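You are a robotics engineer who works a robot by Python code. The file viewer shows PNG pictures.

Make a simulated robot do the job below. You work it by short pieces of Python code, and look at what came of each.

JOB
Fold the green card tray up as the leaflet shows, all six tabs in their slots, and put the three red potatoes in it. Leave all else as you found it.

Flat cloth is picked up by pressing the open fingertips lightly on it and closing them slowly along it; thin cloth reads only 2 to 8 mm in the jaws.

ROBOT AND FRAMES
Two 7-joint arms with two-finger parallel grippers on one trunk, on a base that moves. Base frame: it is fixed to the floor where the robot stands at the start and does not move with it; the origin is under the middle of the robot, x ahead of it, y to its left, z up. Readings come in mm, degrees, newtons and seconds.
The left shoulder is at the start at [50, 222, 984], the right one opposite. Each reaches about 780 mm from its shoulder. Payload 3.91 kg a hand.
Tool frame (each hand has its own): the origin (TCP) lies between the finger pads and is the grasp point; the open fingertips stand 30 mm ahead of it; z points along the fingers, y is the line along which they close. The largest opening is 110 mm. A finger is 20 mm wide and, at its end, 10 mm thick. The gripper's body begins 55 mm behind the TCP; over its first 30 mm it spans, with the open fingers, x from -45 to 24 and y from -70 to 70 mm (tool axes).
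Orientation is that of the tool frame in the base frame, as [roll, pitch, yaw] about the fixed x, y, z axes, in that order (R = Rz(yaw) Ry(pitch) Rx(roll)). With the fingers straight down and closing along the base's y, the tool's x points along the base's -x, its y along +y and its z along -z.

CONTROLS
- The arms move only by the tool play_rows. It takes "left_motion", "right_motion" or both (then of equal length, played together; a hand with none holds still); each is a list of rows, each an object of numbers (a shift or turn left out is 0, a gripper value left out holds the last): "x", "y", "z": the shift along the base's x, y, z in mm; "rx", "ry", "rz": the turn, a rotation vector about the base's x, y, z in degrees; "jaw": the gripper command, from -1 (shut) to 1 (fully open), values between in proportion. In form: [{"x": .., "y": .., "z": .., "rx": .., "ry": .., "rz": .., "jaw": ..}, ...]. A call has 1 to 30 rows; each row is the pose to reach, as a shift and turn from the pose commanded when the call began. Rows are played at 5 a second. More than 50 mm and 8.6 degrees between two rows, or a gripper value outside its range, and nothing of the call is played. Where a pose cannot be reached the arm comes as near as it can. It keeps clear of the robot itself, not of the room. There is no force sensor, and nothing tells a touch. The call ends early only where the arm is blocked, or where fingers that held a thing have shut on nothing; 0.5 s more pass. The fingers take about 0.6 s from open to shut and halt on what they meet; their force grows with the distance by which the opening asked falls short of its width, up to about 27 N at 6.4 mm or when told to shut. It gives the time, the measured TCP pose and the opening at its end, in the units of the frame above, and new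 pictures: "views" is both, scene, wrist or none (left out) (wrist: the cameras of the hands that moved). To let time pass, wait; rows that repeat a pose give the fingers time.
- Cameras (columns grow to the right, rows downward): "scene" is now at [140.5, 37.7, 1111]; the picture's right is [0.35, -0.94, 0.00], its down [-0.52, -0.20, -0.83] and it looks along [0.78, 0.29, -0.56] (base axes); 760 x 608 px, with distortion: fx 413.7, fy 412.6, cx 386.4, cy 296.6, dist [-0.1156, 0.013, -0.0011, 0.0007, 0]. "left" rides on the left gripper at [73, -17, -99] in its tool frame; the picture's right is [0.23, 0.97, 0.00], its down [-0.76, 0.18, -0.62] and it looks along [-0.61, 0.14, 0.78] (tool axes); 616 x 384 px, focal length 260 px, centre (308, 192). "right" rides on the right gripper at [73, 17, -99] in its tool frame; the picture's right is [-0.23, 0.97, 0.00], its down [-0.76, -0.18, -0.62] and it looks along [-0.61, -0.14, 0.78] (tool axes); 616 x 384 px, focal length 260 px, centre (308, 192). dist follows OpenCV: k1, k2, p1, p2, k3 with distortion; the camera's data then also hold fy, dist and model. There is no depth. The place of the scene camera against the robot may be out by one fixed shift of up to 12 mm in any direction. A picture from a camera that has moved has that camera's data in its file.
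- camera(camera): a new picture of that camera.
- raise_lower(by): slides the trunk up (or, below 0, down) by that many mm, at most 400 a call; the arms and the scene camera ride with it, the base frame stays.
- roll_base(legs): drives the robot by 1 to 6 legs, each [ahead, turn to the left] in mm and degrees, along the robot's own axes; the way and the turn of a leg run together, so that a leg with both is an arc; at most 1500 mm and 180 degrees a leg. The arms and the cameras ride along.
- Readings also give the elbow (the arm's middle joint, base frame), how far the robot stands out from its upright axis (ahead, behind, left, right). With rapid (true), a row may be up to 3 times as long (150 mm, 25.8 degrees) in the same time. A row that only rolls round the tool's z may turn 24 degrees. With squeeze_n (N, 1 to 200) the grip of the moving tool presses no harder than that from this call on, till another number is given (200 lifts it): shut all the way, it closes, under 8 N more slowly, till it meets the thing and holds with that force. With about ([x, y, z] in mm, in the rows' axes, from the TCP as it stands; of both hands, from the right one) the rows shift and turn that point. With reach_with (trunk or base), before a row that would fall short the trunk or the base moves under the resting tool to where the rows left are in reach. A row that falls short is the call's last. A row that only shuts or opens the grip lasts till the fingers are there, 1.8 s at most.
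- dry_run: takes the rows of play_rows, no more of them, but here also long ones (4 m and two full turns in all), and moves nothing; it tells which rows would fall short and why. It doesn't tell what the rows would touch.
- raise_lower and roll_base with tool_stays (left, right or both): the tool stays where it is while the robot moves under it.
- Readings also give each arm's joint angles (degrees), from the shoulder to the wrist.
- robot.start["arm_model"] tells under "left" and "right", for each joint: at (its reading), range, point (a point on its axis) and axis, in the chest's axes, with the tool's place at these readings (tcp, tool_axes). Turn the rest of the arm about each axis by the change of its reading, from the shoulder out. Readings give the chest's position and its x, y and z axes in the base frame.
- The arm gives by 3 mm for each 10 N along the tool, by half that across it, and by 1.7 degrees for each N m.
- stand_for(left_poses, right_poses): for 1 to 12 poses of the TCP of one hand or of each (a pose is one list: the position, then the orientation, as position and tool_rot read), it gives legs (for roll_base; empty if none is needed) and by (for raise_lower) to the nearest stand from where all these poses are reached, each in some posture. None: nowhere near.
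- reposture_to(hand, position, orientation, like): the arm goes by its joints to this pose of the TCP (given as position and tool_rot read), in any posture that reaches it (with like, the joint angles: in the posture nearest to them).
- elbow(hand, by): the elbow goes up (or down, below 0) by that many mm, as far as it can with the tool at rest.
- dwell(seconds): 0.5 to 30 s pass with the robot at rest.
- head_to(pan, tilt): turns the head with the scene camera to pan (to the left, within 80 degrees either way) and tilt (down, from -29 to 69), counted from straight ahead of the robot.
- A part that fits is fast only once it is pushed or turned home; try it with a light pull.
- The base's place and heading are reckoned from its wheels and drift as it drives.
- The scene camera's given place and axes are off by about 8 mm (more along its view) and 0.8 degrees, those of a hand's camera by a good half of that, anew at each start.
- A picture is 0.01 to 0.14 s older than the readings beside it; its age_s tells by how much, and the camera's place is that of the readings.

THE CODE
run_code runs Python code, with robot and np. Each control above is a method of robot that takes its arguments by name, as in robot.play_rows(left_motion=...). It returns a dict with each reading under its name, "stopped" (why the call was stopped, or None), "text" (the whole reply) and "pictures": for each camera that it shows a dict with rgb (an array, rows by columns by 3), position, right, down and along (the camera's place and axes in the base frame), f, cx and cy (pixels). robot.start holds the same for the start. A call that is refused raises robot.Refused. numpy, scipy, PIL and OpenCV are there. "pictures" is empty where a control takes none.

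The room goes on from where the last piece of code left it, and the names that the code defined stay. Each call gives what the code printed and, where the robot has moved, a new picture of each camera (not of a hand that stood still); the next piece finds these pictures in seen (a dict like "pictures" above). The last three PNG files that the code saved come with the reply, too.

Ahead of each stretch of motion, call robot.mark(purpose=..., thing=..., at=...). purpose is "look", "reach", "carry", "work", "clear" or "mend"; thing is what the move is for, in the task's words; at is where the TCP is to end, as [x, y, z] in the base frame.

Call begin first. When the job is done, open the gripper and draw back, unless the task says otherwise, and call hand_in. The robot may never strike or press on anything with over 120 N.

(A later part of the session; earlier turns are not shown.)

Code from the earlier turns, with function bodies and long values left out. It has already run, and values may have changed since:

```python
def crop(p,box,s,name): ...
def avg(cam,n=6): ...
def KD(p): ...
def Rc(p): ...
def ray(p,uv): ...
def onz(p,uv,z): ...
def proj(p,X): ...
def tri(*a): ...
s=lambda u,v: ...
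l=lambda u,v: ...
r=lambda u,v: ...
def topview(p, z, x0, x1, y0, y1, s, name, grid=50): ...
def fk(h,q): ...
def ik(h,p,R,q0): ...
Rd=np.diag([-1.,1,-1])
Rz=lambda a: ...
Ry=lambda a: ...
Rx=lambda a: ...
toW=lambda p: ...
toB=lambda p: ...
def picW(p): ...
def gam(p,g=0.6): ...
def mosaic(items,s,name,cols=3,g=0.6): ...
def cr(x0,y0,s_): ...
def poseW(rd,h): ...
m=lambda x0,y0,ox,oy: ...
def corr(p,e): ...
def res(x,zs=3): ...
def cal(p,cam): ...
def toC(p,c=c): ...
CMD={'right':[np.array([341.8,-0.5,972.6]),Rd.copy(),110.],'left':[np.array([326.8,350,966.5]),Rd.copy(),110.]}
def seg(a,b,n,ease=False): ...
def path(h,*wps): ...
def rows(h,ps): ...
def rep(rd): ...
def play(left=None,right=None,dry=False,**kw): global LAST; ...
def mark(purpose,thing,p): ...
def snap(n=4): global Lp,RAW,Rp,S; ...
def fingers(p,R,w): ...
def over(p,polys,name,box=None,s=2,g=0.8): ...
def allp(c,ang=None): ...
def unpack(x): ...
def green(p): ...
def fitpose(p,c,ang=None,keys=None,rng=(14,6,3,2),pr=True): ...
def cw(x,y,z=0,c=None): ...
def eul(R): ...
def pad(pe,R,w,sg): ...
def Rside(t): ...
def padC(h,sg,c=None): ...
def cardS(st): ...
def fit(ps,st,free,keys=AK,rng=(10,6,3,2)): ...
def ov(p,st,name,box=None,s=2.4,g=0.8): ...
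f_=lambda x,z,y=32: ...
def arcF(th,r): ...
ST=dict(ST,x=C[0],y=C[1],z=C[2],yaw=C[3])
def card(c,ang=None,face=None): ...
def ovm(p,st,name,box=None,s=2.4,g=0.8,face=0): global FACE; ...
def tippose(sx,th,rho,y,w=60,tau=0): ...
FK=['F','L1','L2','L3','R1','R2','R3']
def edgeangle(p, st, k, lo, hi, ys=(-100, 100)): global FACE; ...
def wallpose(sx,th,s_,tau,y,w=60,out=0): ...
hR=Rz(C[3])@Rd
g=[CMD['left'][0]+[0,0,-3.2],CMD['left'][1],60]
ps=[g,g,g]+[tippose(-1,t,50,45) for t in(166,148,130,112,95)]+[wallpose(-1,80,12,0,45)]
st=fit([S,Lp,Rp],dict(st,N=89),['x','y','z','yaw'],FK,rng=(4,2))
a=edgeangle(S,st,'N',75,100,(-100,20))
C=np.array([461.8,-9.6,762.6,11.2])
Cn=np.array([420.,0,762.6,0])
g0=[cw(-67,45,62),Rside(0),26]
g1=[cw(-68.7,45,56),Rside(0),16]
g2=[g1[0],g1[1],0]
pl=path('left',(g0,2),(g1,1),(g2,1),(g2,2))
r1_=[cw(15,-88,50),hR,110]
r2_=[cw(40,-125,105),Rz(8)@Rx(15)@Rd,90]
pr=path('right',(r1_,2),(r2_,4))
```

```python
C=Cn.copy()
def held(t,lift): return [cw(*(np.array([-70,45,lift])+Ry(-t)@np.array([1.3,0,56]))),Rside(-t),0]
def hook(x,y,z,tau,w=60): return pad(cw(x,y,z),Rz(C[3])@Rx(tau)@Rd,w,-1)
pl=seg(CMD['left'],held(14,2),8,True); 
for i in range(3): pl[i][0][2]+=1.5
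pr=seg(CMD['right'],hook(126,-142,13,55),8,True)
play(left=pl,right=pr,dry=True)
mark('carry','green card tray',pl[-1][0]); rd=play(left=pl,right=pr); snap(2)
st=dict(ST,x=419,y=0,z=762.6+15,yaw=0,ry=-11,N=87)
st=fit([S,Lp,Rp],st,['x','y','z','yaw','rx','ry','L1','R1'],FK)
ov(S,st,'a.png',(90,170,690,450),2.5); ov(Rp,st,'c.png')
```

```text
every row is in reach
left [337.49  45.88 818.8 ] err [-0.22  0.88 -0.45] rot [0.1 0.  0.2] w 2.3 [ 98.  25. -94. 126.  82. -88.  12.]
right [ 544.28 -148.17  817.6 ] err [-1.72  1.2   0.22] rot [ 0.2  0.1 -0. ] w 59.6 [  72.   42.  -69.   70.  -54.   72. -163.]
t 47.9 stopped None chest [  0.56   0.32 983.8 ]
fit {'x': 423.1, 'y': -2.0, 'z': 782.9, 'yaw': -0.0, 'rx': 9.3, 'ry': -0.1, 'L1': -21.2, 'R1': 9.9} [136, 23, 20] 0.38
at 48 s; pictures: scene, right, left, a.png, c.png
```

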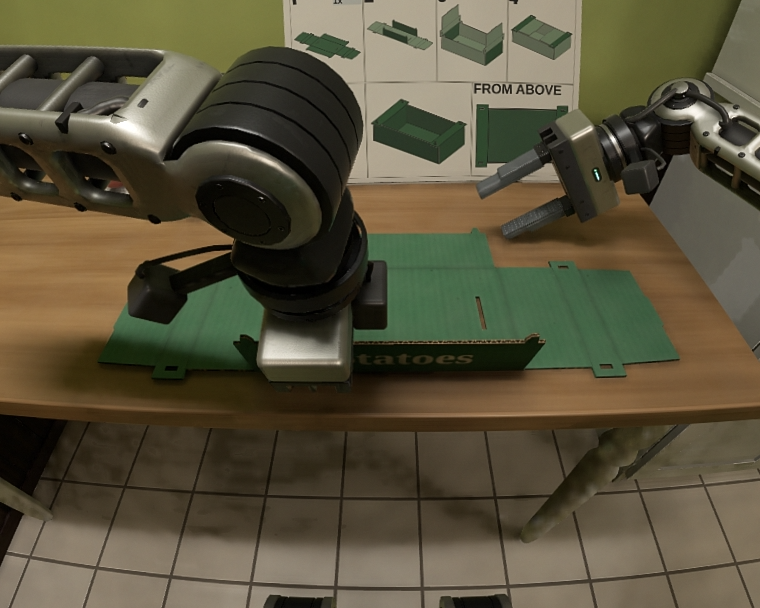

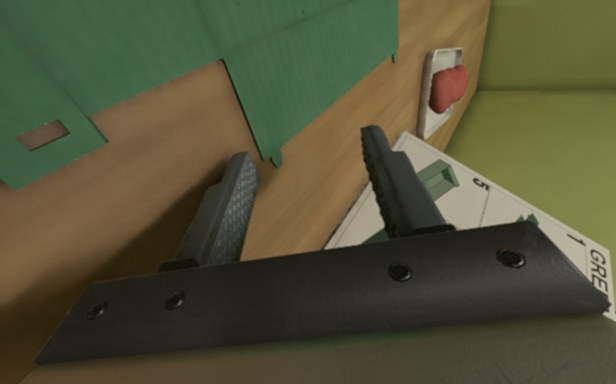

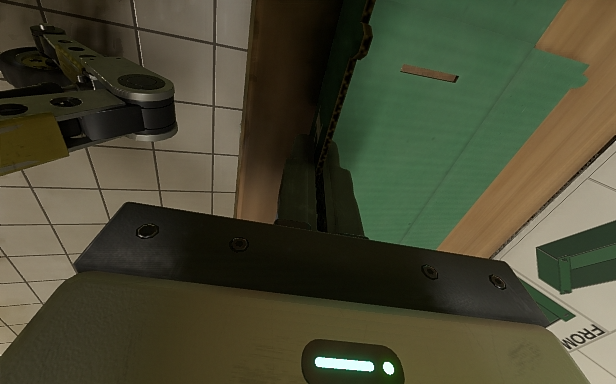

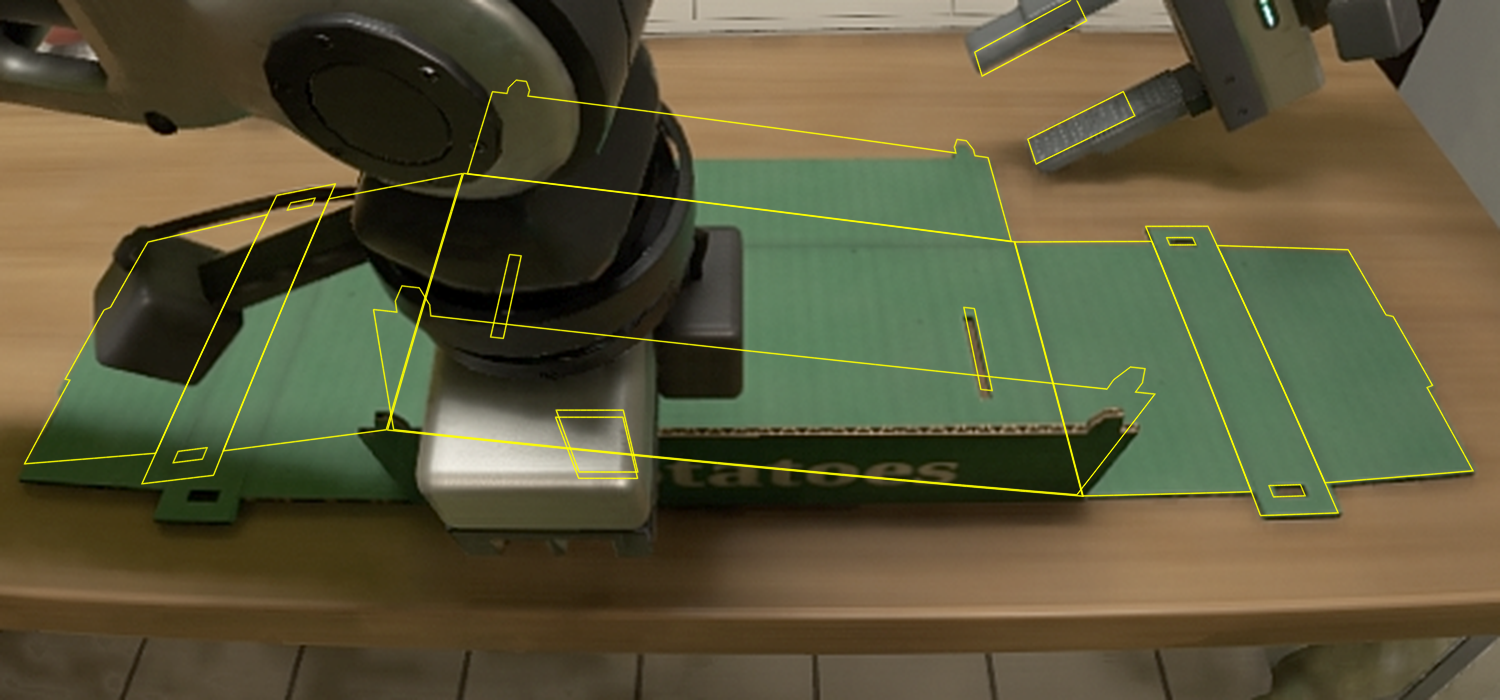

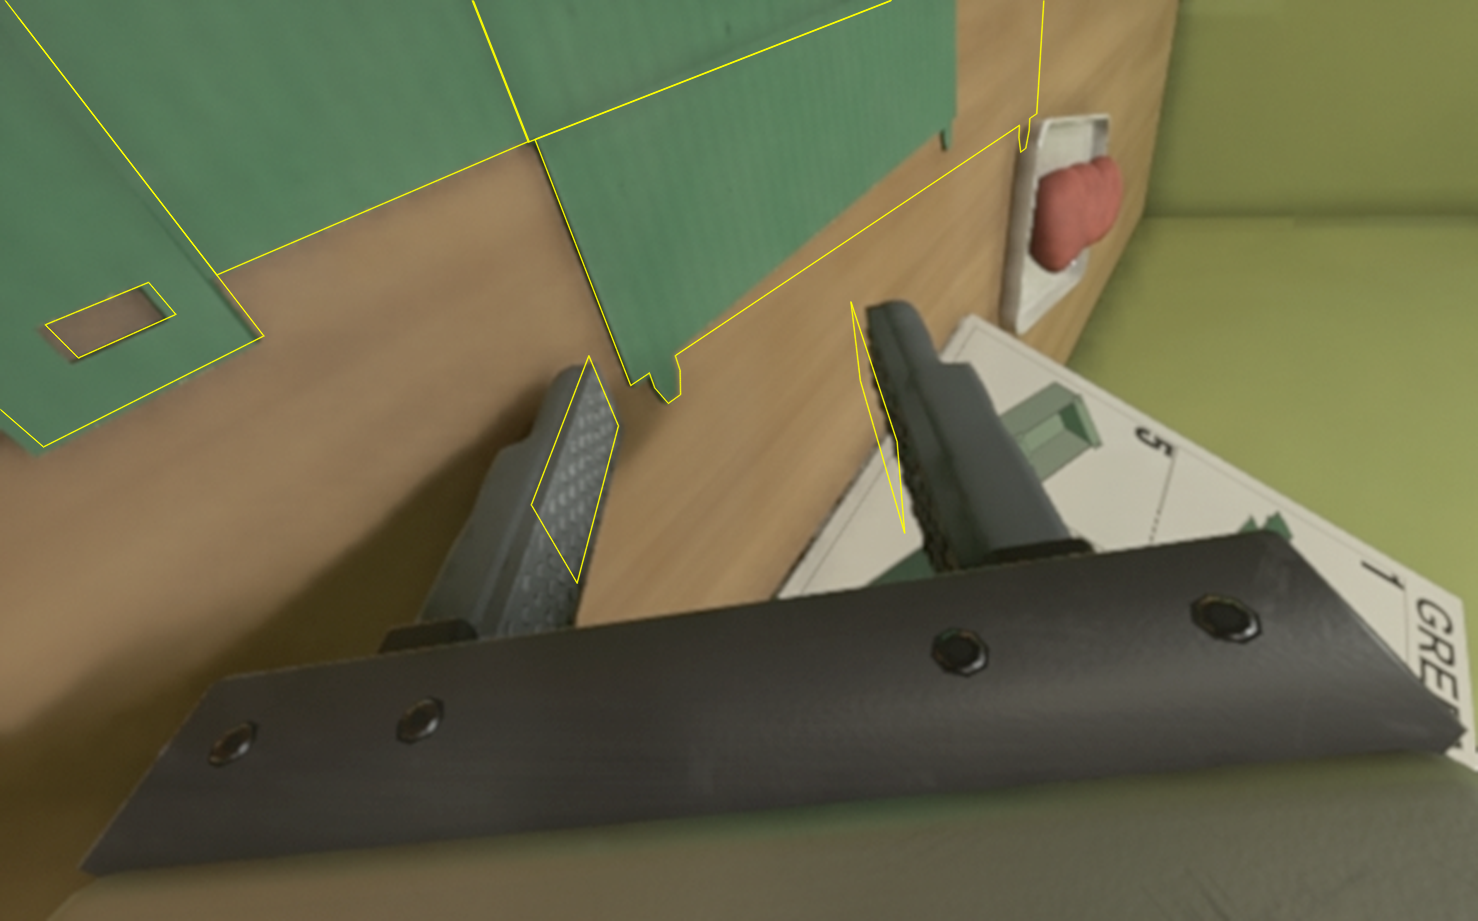

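```python
st=dict(ST,x=423,y=0,z=764,yaw=0,ry=0,N=76)
st=fit([S,Lp,Rp],st,['x','y','z','yaw','rx','ry','L1','R1','F'],FK)
ov(S,st,'a.png',(90,170,690,450),2.5); ov(Lp,st,'b.png'); ov(Rp,st,'c.png')
```

```text
fit {'x': 426.5, 'y': 1.4, 'z': 757.4, 'yaw': -1.2, 'rx': -2.1, 'ry': 0.2, 'L1': 4.8, 'R1': -0.5, 'F': 1.6} [162, 69, 86] 0.42
at 48 s; pictures: a.png, b.png, c.png
```

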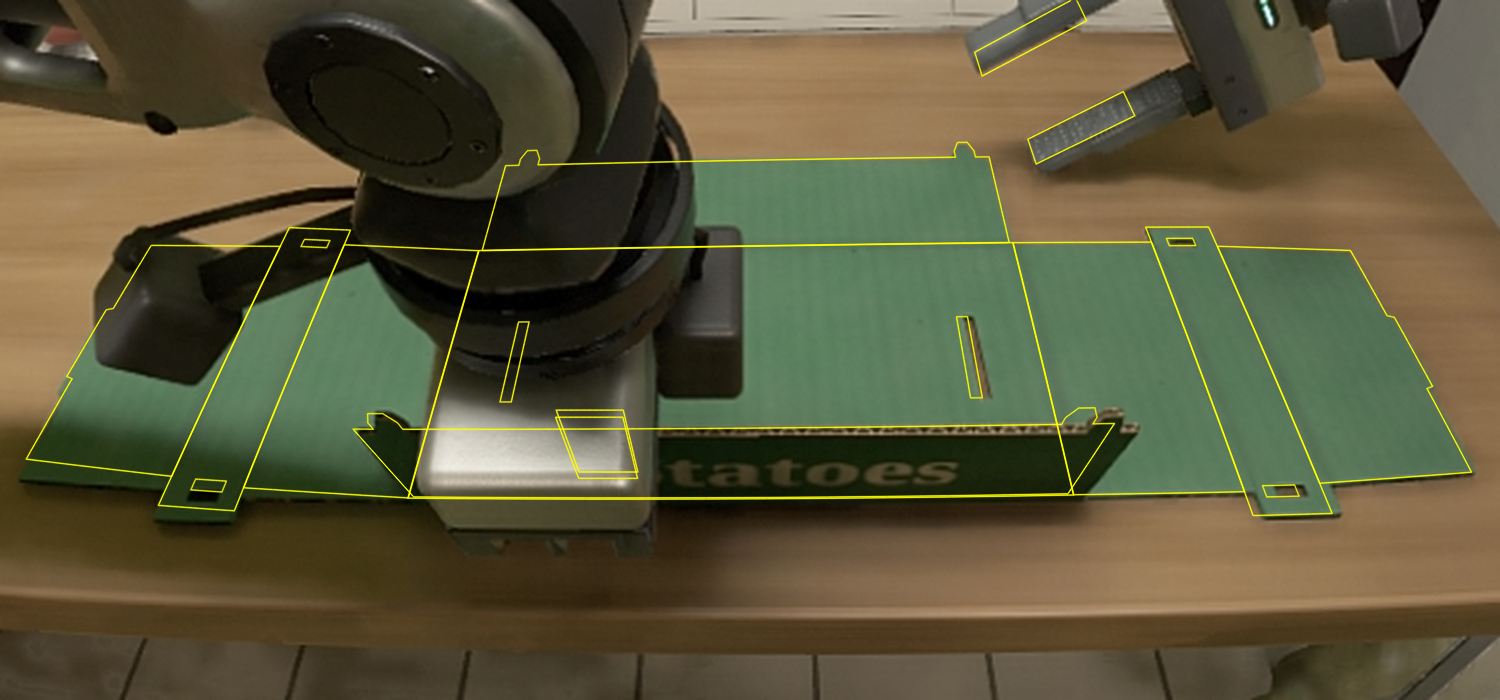

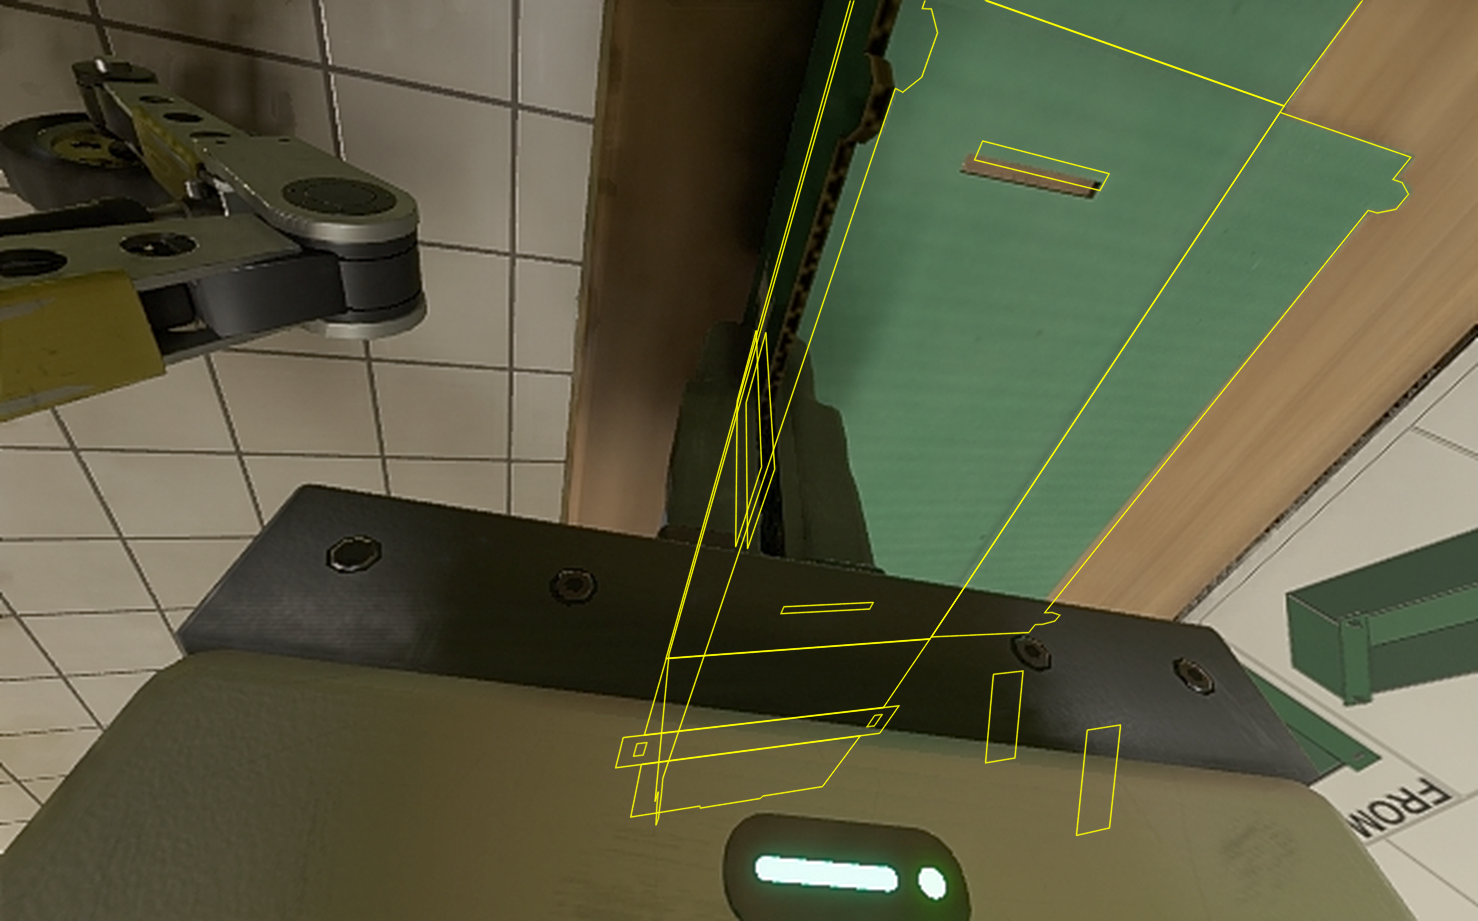

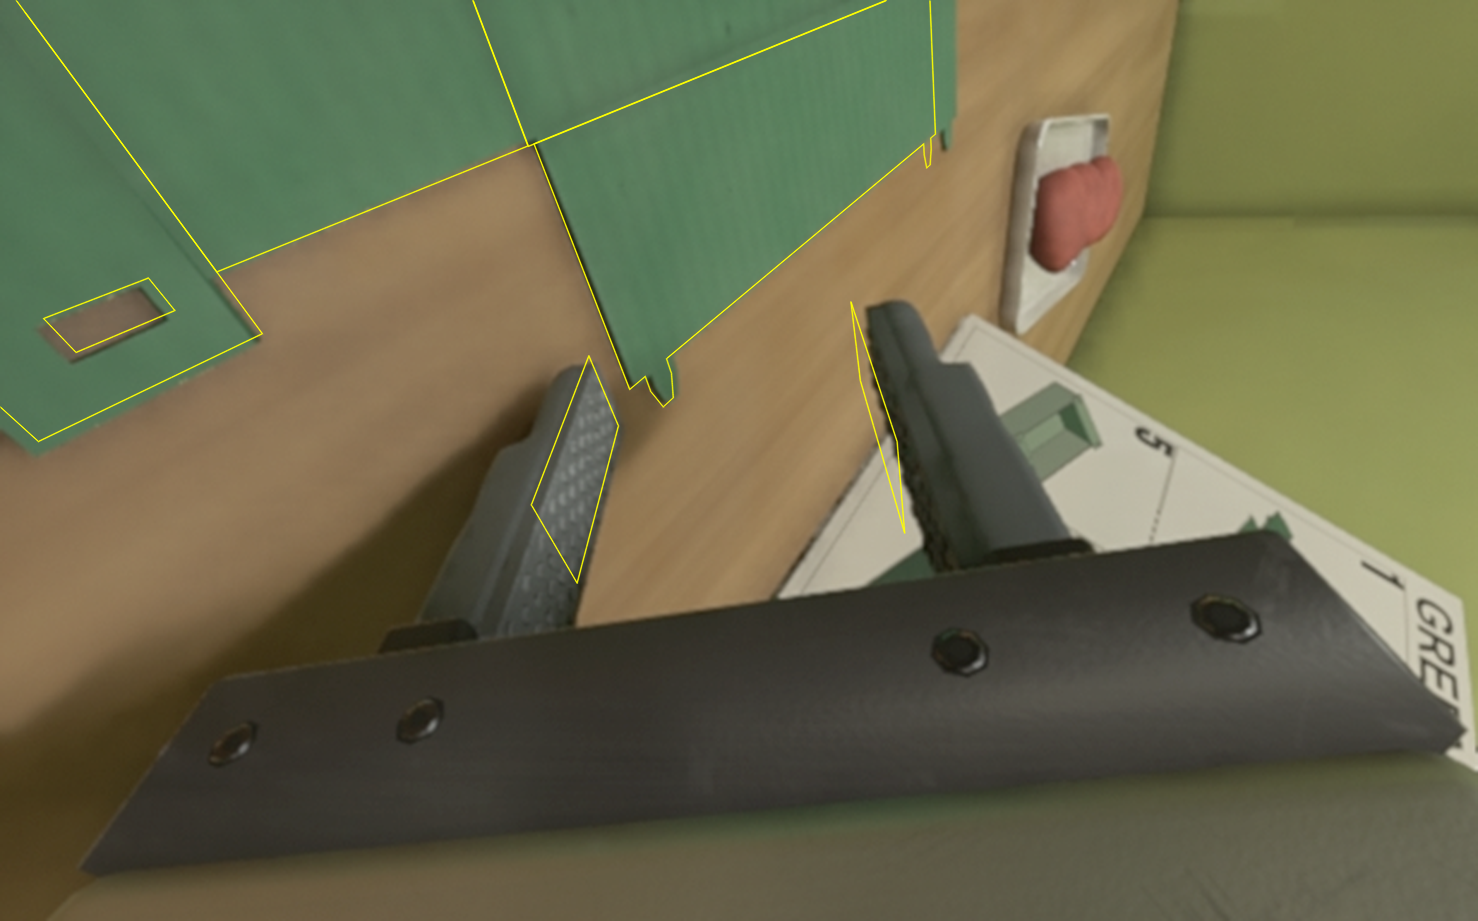

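```python
st=fit([S,Lp],dict(ST,x=422,y=0,z=764,yaw=0,ry=0,N=76),['x','y','z','yaw','ry'],FK,rng=(6,4,2))
pl=[held(t,2) for t in(19,24,28)]
mark('carry','green card tray',pl[-1][0]); rd=play(left=pl); snap(2)
crop(gam(S),(330,130,700,420),4,'a.png')
```

```text
fit {'x': 420.0, 'y': -1.9, 'z': 763.1, 'yaw': 0.7, 'ry': 0.8} [161, 69] 0.54
left [324.1   46.56 815.5 ] err [-0.76  1.56  0.84] rot [ 0.  -0.1  0.2] w 2.3 [100.  22. -98. 136.  67. -92.  26.]
right [ 544.39 -148.43  817.5 ] err [-1.61  0.94  0.12] rot [ 0.2  0.1 -0.1] w 59.6 [  72.   42.  -69.   70.  -54.   72. -163.]
t 48.9 stopped None chest [  0.56   0.32 983.8 ]
at 49 s; pictures: scene, left, a.png
```

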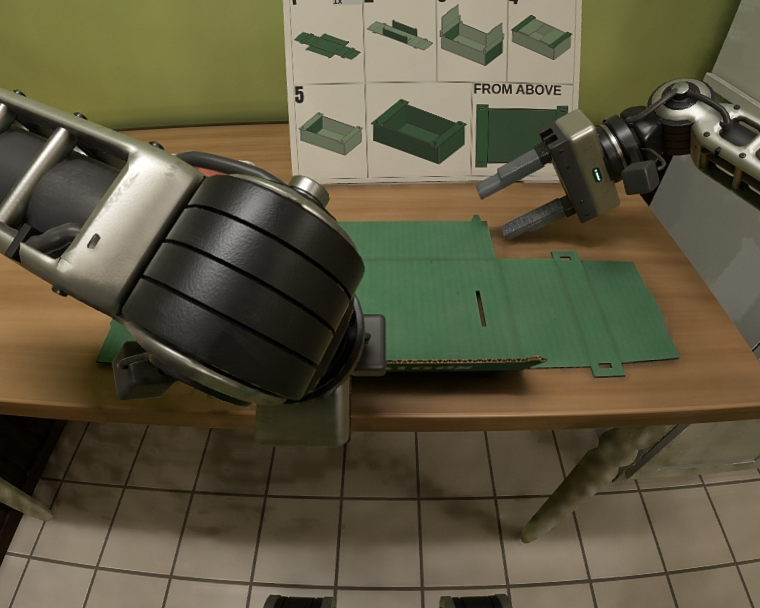

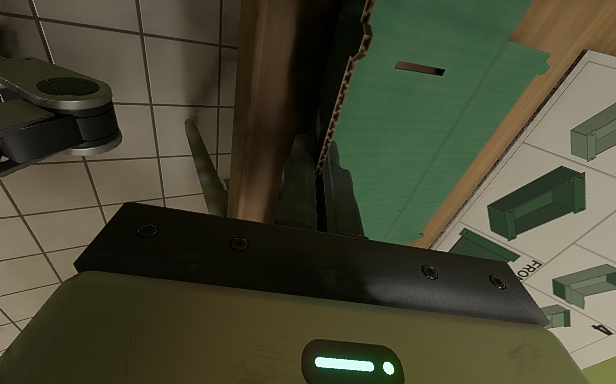

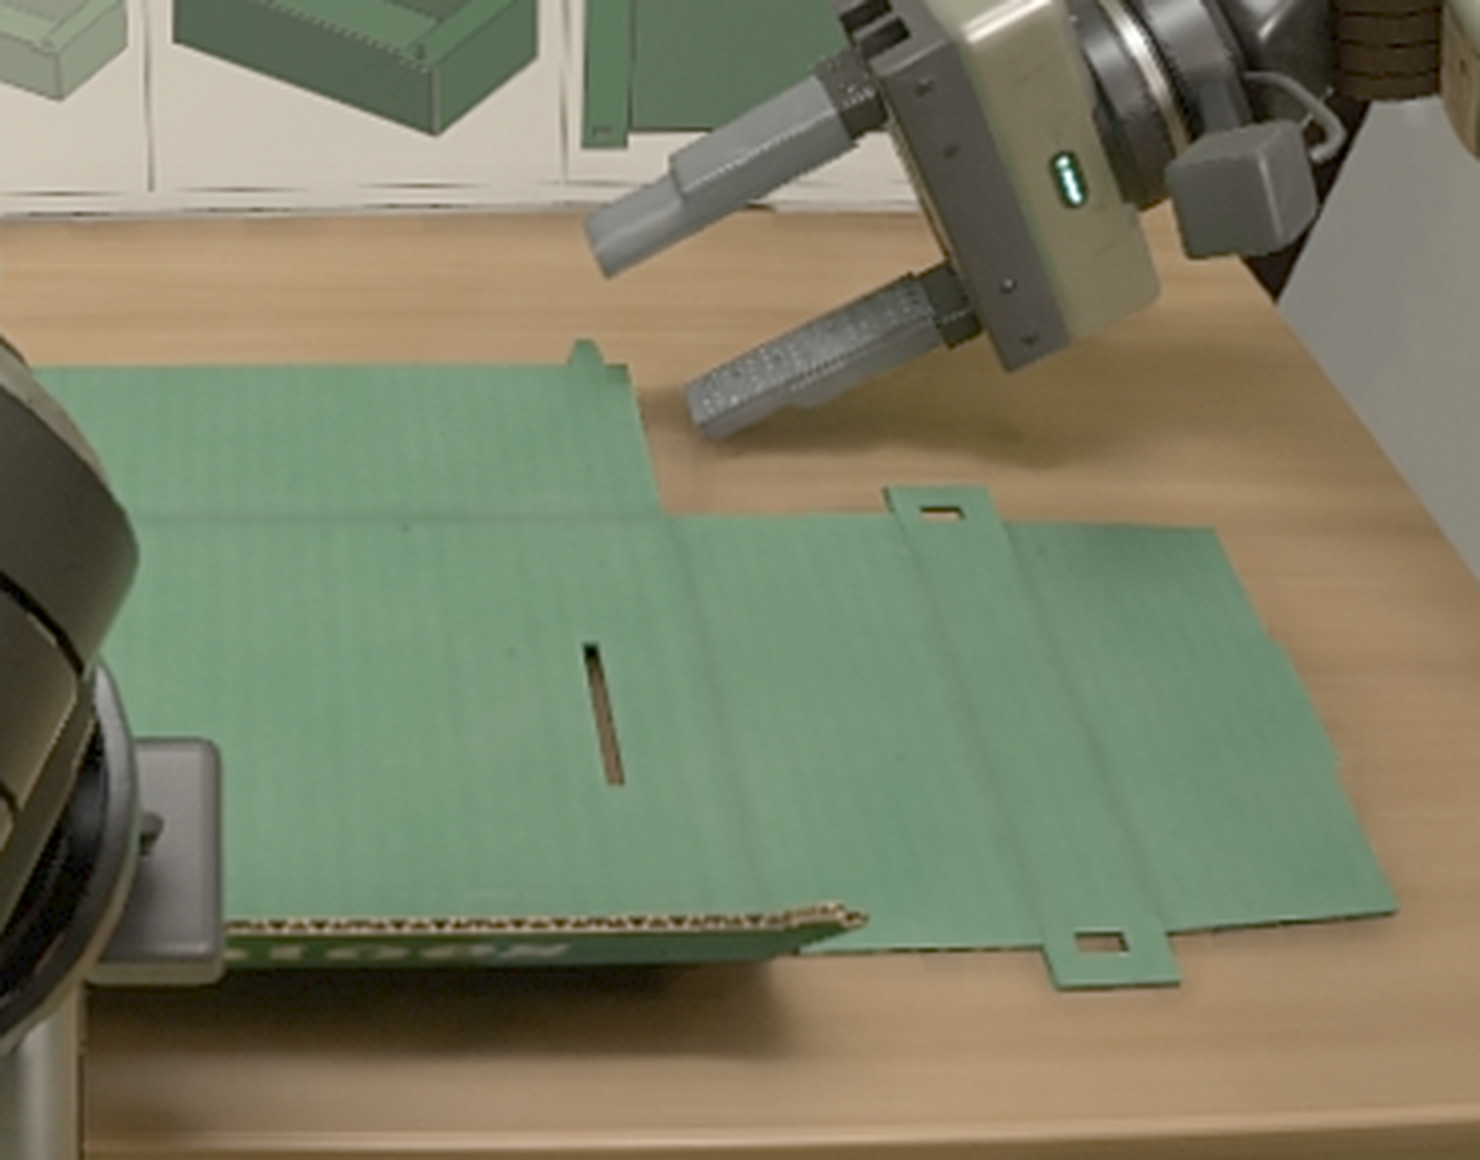

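```python
st=fit([S,Lp,Rp],dict(ST,x=420,y=-1,z=772,yaw=0.3,ry=-7.5,N=70),['x','y','z','yaw','ry'],FK,rng=(8,6,4,2))
st=fit([S,Lp,Rp],st,['x','y','z','yaw','ry','F','R1'],FK,rng=(3,2))
print([toC(v,C) for v in cardS(st)['F'][:2]])
ov(S,st,'a.png',(330,130,700,420),4); ov(Rp,st,'c.png')
```

```text
fit {'x': 424.7, 'y': 0.2, 'z': 769.7, 'yaw': -0.1, 'ry': -4.6} [164, 71, 83] 0.97
fit {'x': 426.5, 'y': 1.0, 'z': 766.7, 'yaw': -0.5, 'ry': -5.1, 'F': 0.3, 'R1': 2.0} [164, 70, 75] 0.47
[array([  74.82, -122.28,   10.34]), array([ 137.53, -122.88,   16.33])]
at 49 s; pictures: a.png, c.png
```

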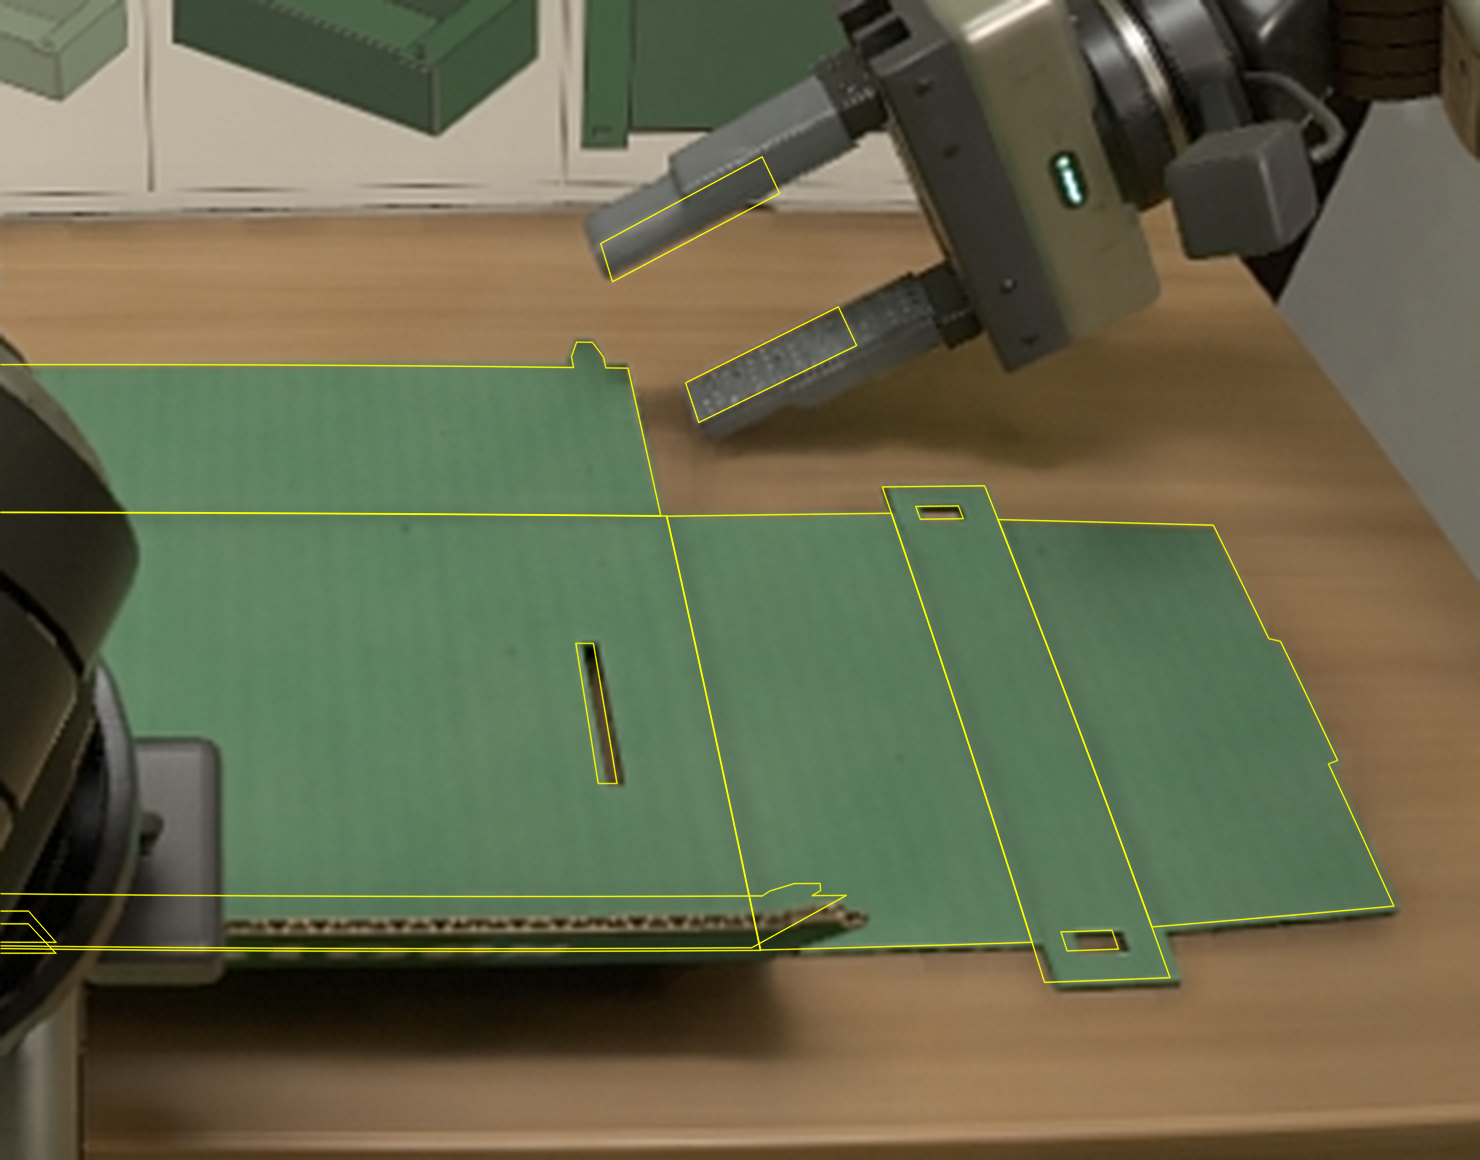

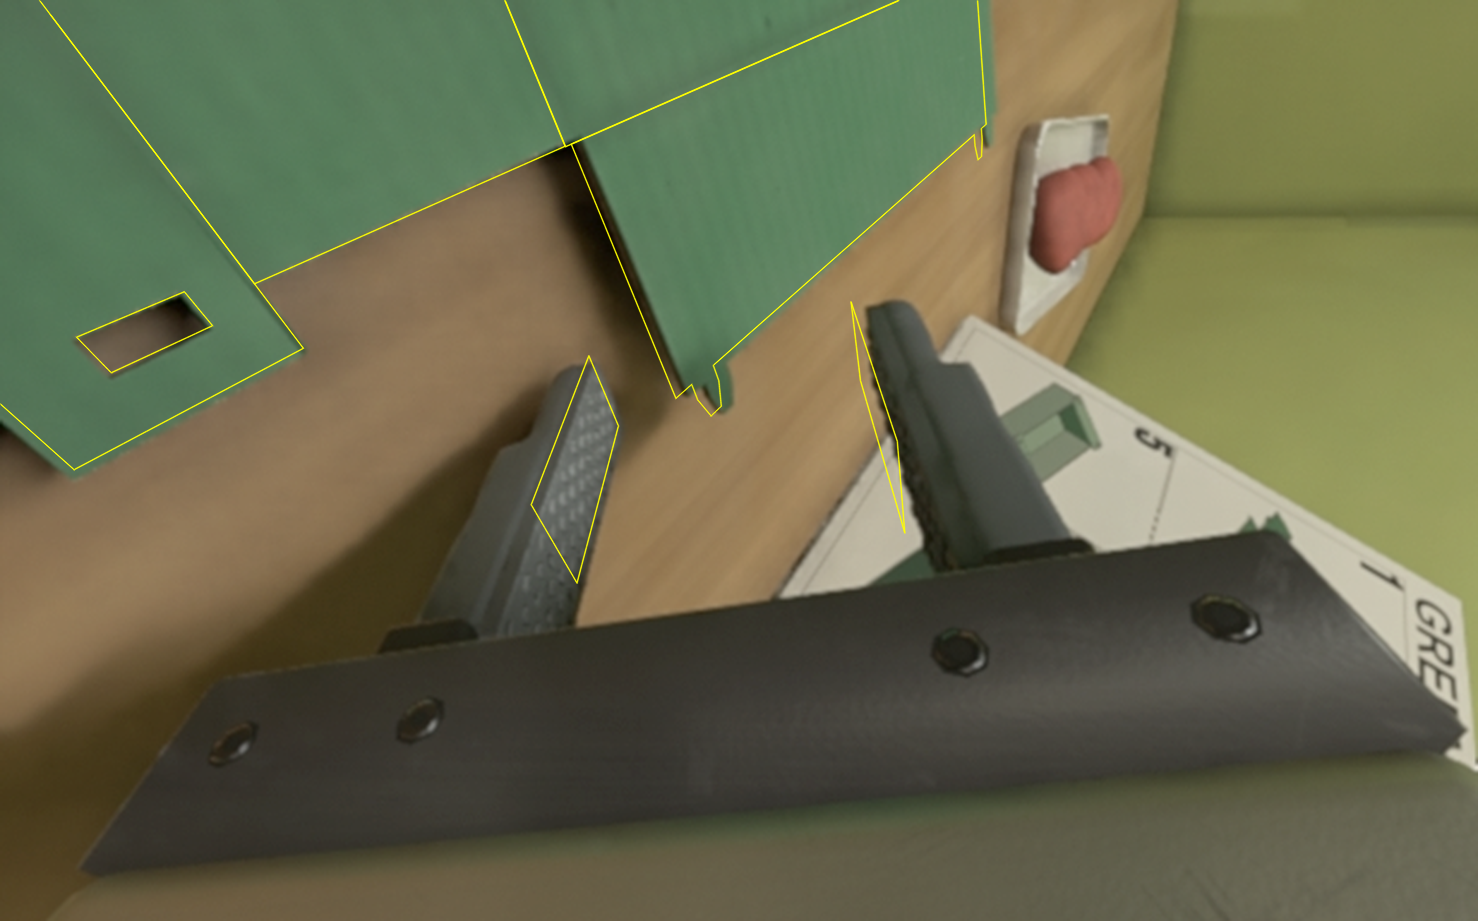

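```python
pl=[held(28,9),held(28,17)]+[held(28,17)]*4+[held(24,11),held(18,6),held(11,2.5),held(5,1),held(0,0.5)]
pr=[hook(126,-141,12.5,55),hook(127,-136,12,55),hook(128,-126,12,55),hook(128,-114,12,55),hook(128,-106,12,55)]
mark('reach','far long wall of the tray',pr[-1][0]); rd=play(left=pl,right=pr); snap(2)
crop(gam(S),(330,130,700,420),4,'a.png')
```

```text
left [351.92  44.58 821.8 ] err [ 0.62 -0.42  2.7 ] rot [-0.1 -0.3  0.3] w 2.3 [ 96.  26. -91. 115.  96. -89.  -1.]
right [ 547.4  -112.84  815.4 ] err [-0.6   0.53 -0.98] rot [ 0.   0.1 -0.1] w 59.6 [  72.   38.  -70.   70.  -56.   68. -160.]
t 51.6 stopped None chest [  0.33   0.3  983.9 ]
at 52 s; pictures: scene, right, left, a.png
```

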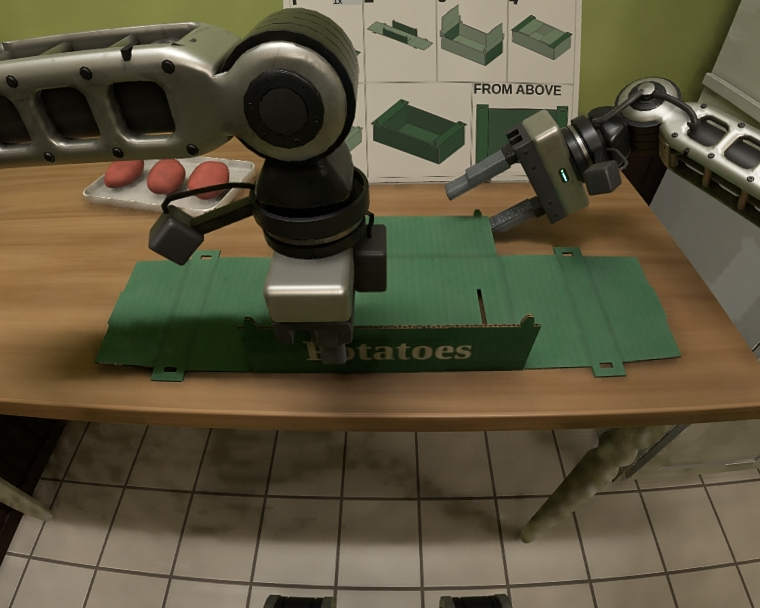

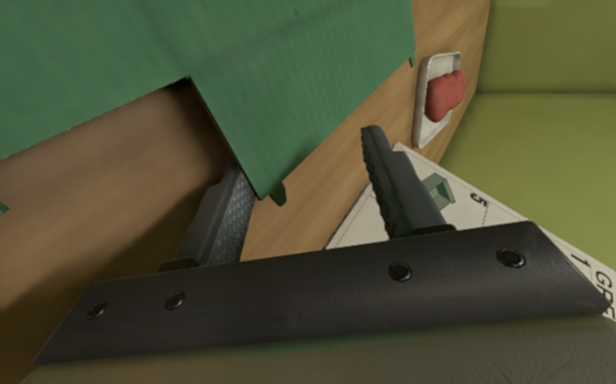

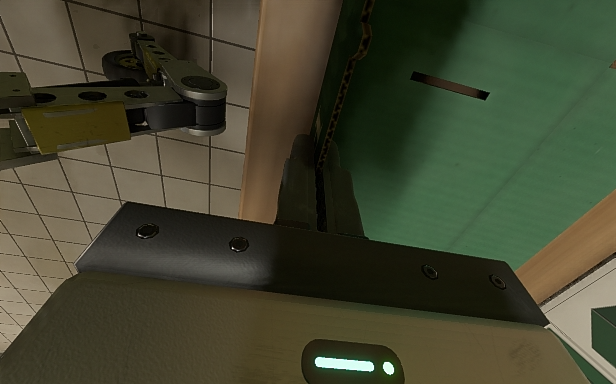

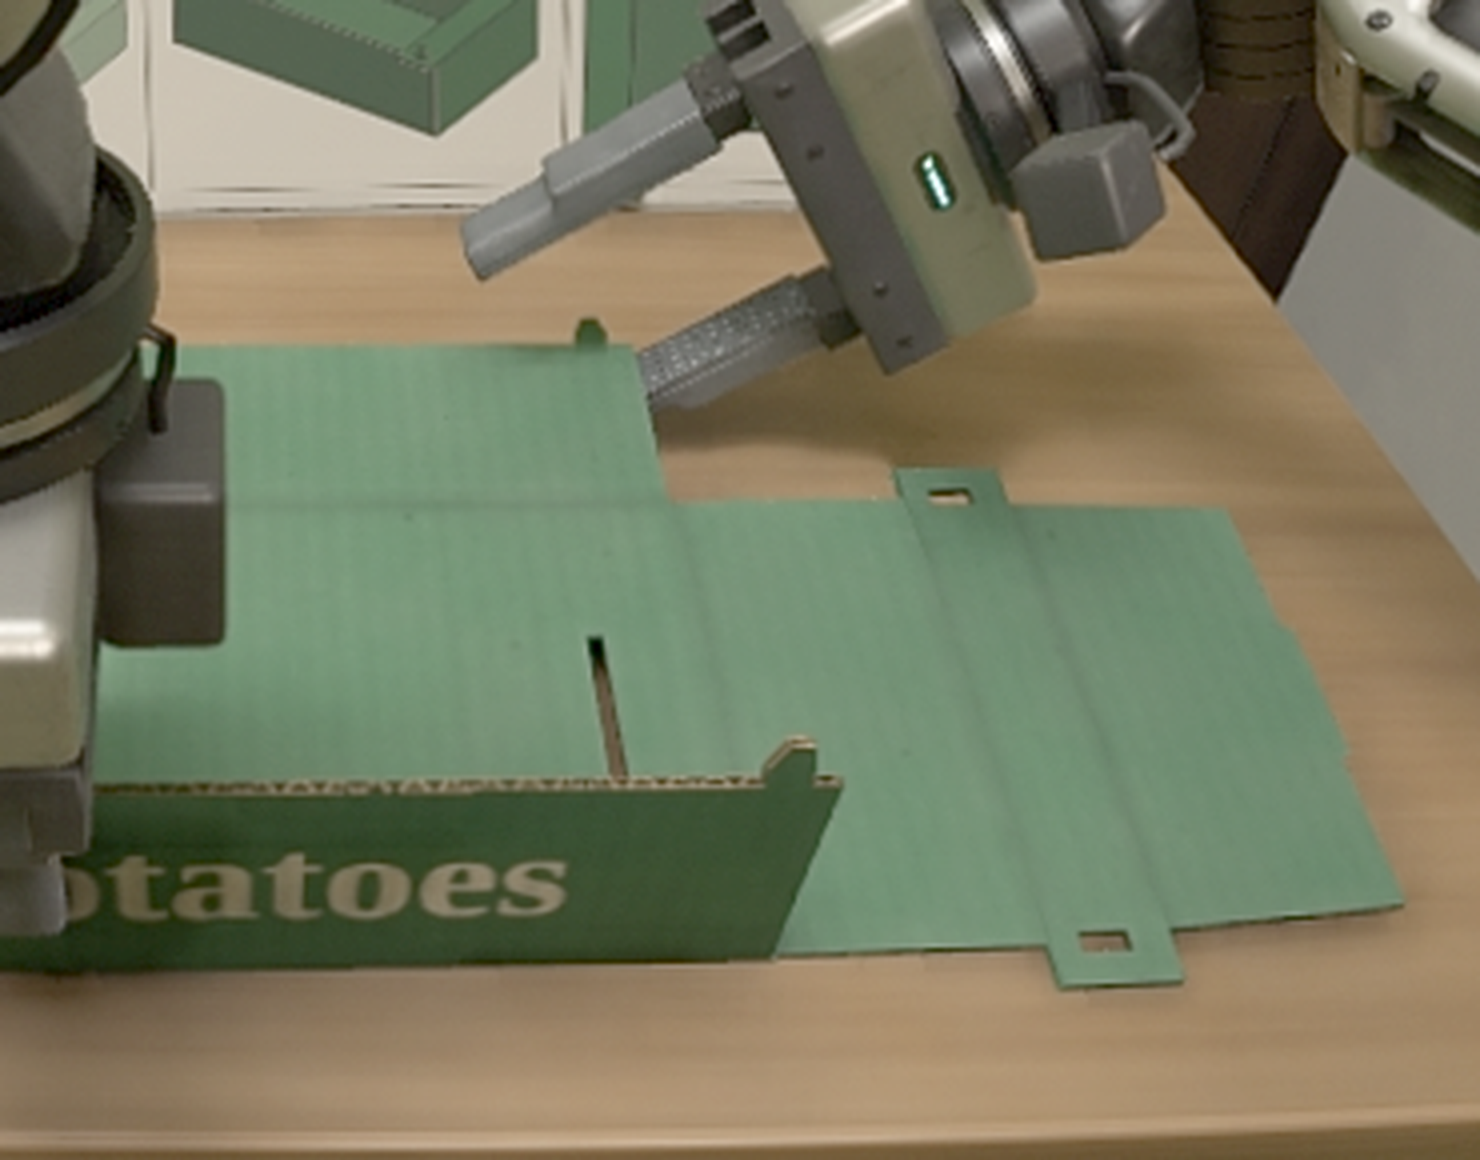

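```python
C=np.array([421.,-0.5,762.6,0.2])
Ry_=lambda a:Rz(C[3]+a)@Rd
pl=path('left',([cw(-69.5,45,58),Ry_(-90),24],1),([cw(-69,46,80),Ry_(-84),45],2),([cw(-62,48,106),Ry_(-67),62],2),([cw(-26,58,106),Ry_(-25),85],5),([cw(-22,60,60),Ry_(0),90],3),([cw(-22,60,40),Ry_(0),90],2),([cw(-22,60,21),Ry_(0),90],4))
mark('reach','floor of the tray',pl[-1][0]); rd=play(left=pl); snap(3)
FK2=['L1','L2','L3','R1','R2','R3']
st=fit([S,Lp],dict(ST,x=421,y=-0.5,z=762.6,yaw=0.2,ry=0,N=88,F=25),['x','y','yaw'],FK2,rng=(8,6,4,2))
a=edgeangle(S,st,'N',65,100,(-100,0)); print(a); st['N']=a[0]
st=fit([S],st,['F'],['F'],rng=(8,6,4,2))
ov(S,st,'a.png',(330,130,700,420),4); ov(Rp,st,'c.png')
```

```text
left [398.31  59.34 794.7 ] err [-0.48 -0.09 11.1 ] rot [-0.4 -0.5 -0.1] w 88.6 [ 97.  27. -98. 106.  94. -83.  79.]
right [ 546.23 -112.8   812.6 ] err [-1.77  0.56 -3.78] rot [ 0.1 -0.1 -0.1] w 61.1 [  72.   38.  -70.   70.  -56.   68. -160.]
t 55.7 stopped None chest [ -0.23   1.06 983.1 ]
fit {'x': 423.1, 'y': 3.6, 'yaw': 1.0} [163, 37] 0.88
(87.64, -10.1, 14.2)
fit {'F': 26.6} [26] 0.06
at 56 s; pictures: scene, left, a.png, c.png
```

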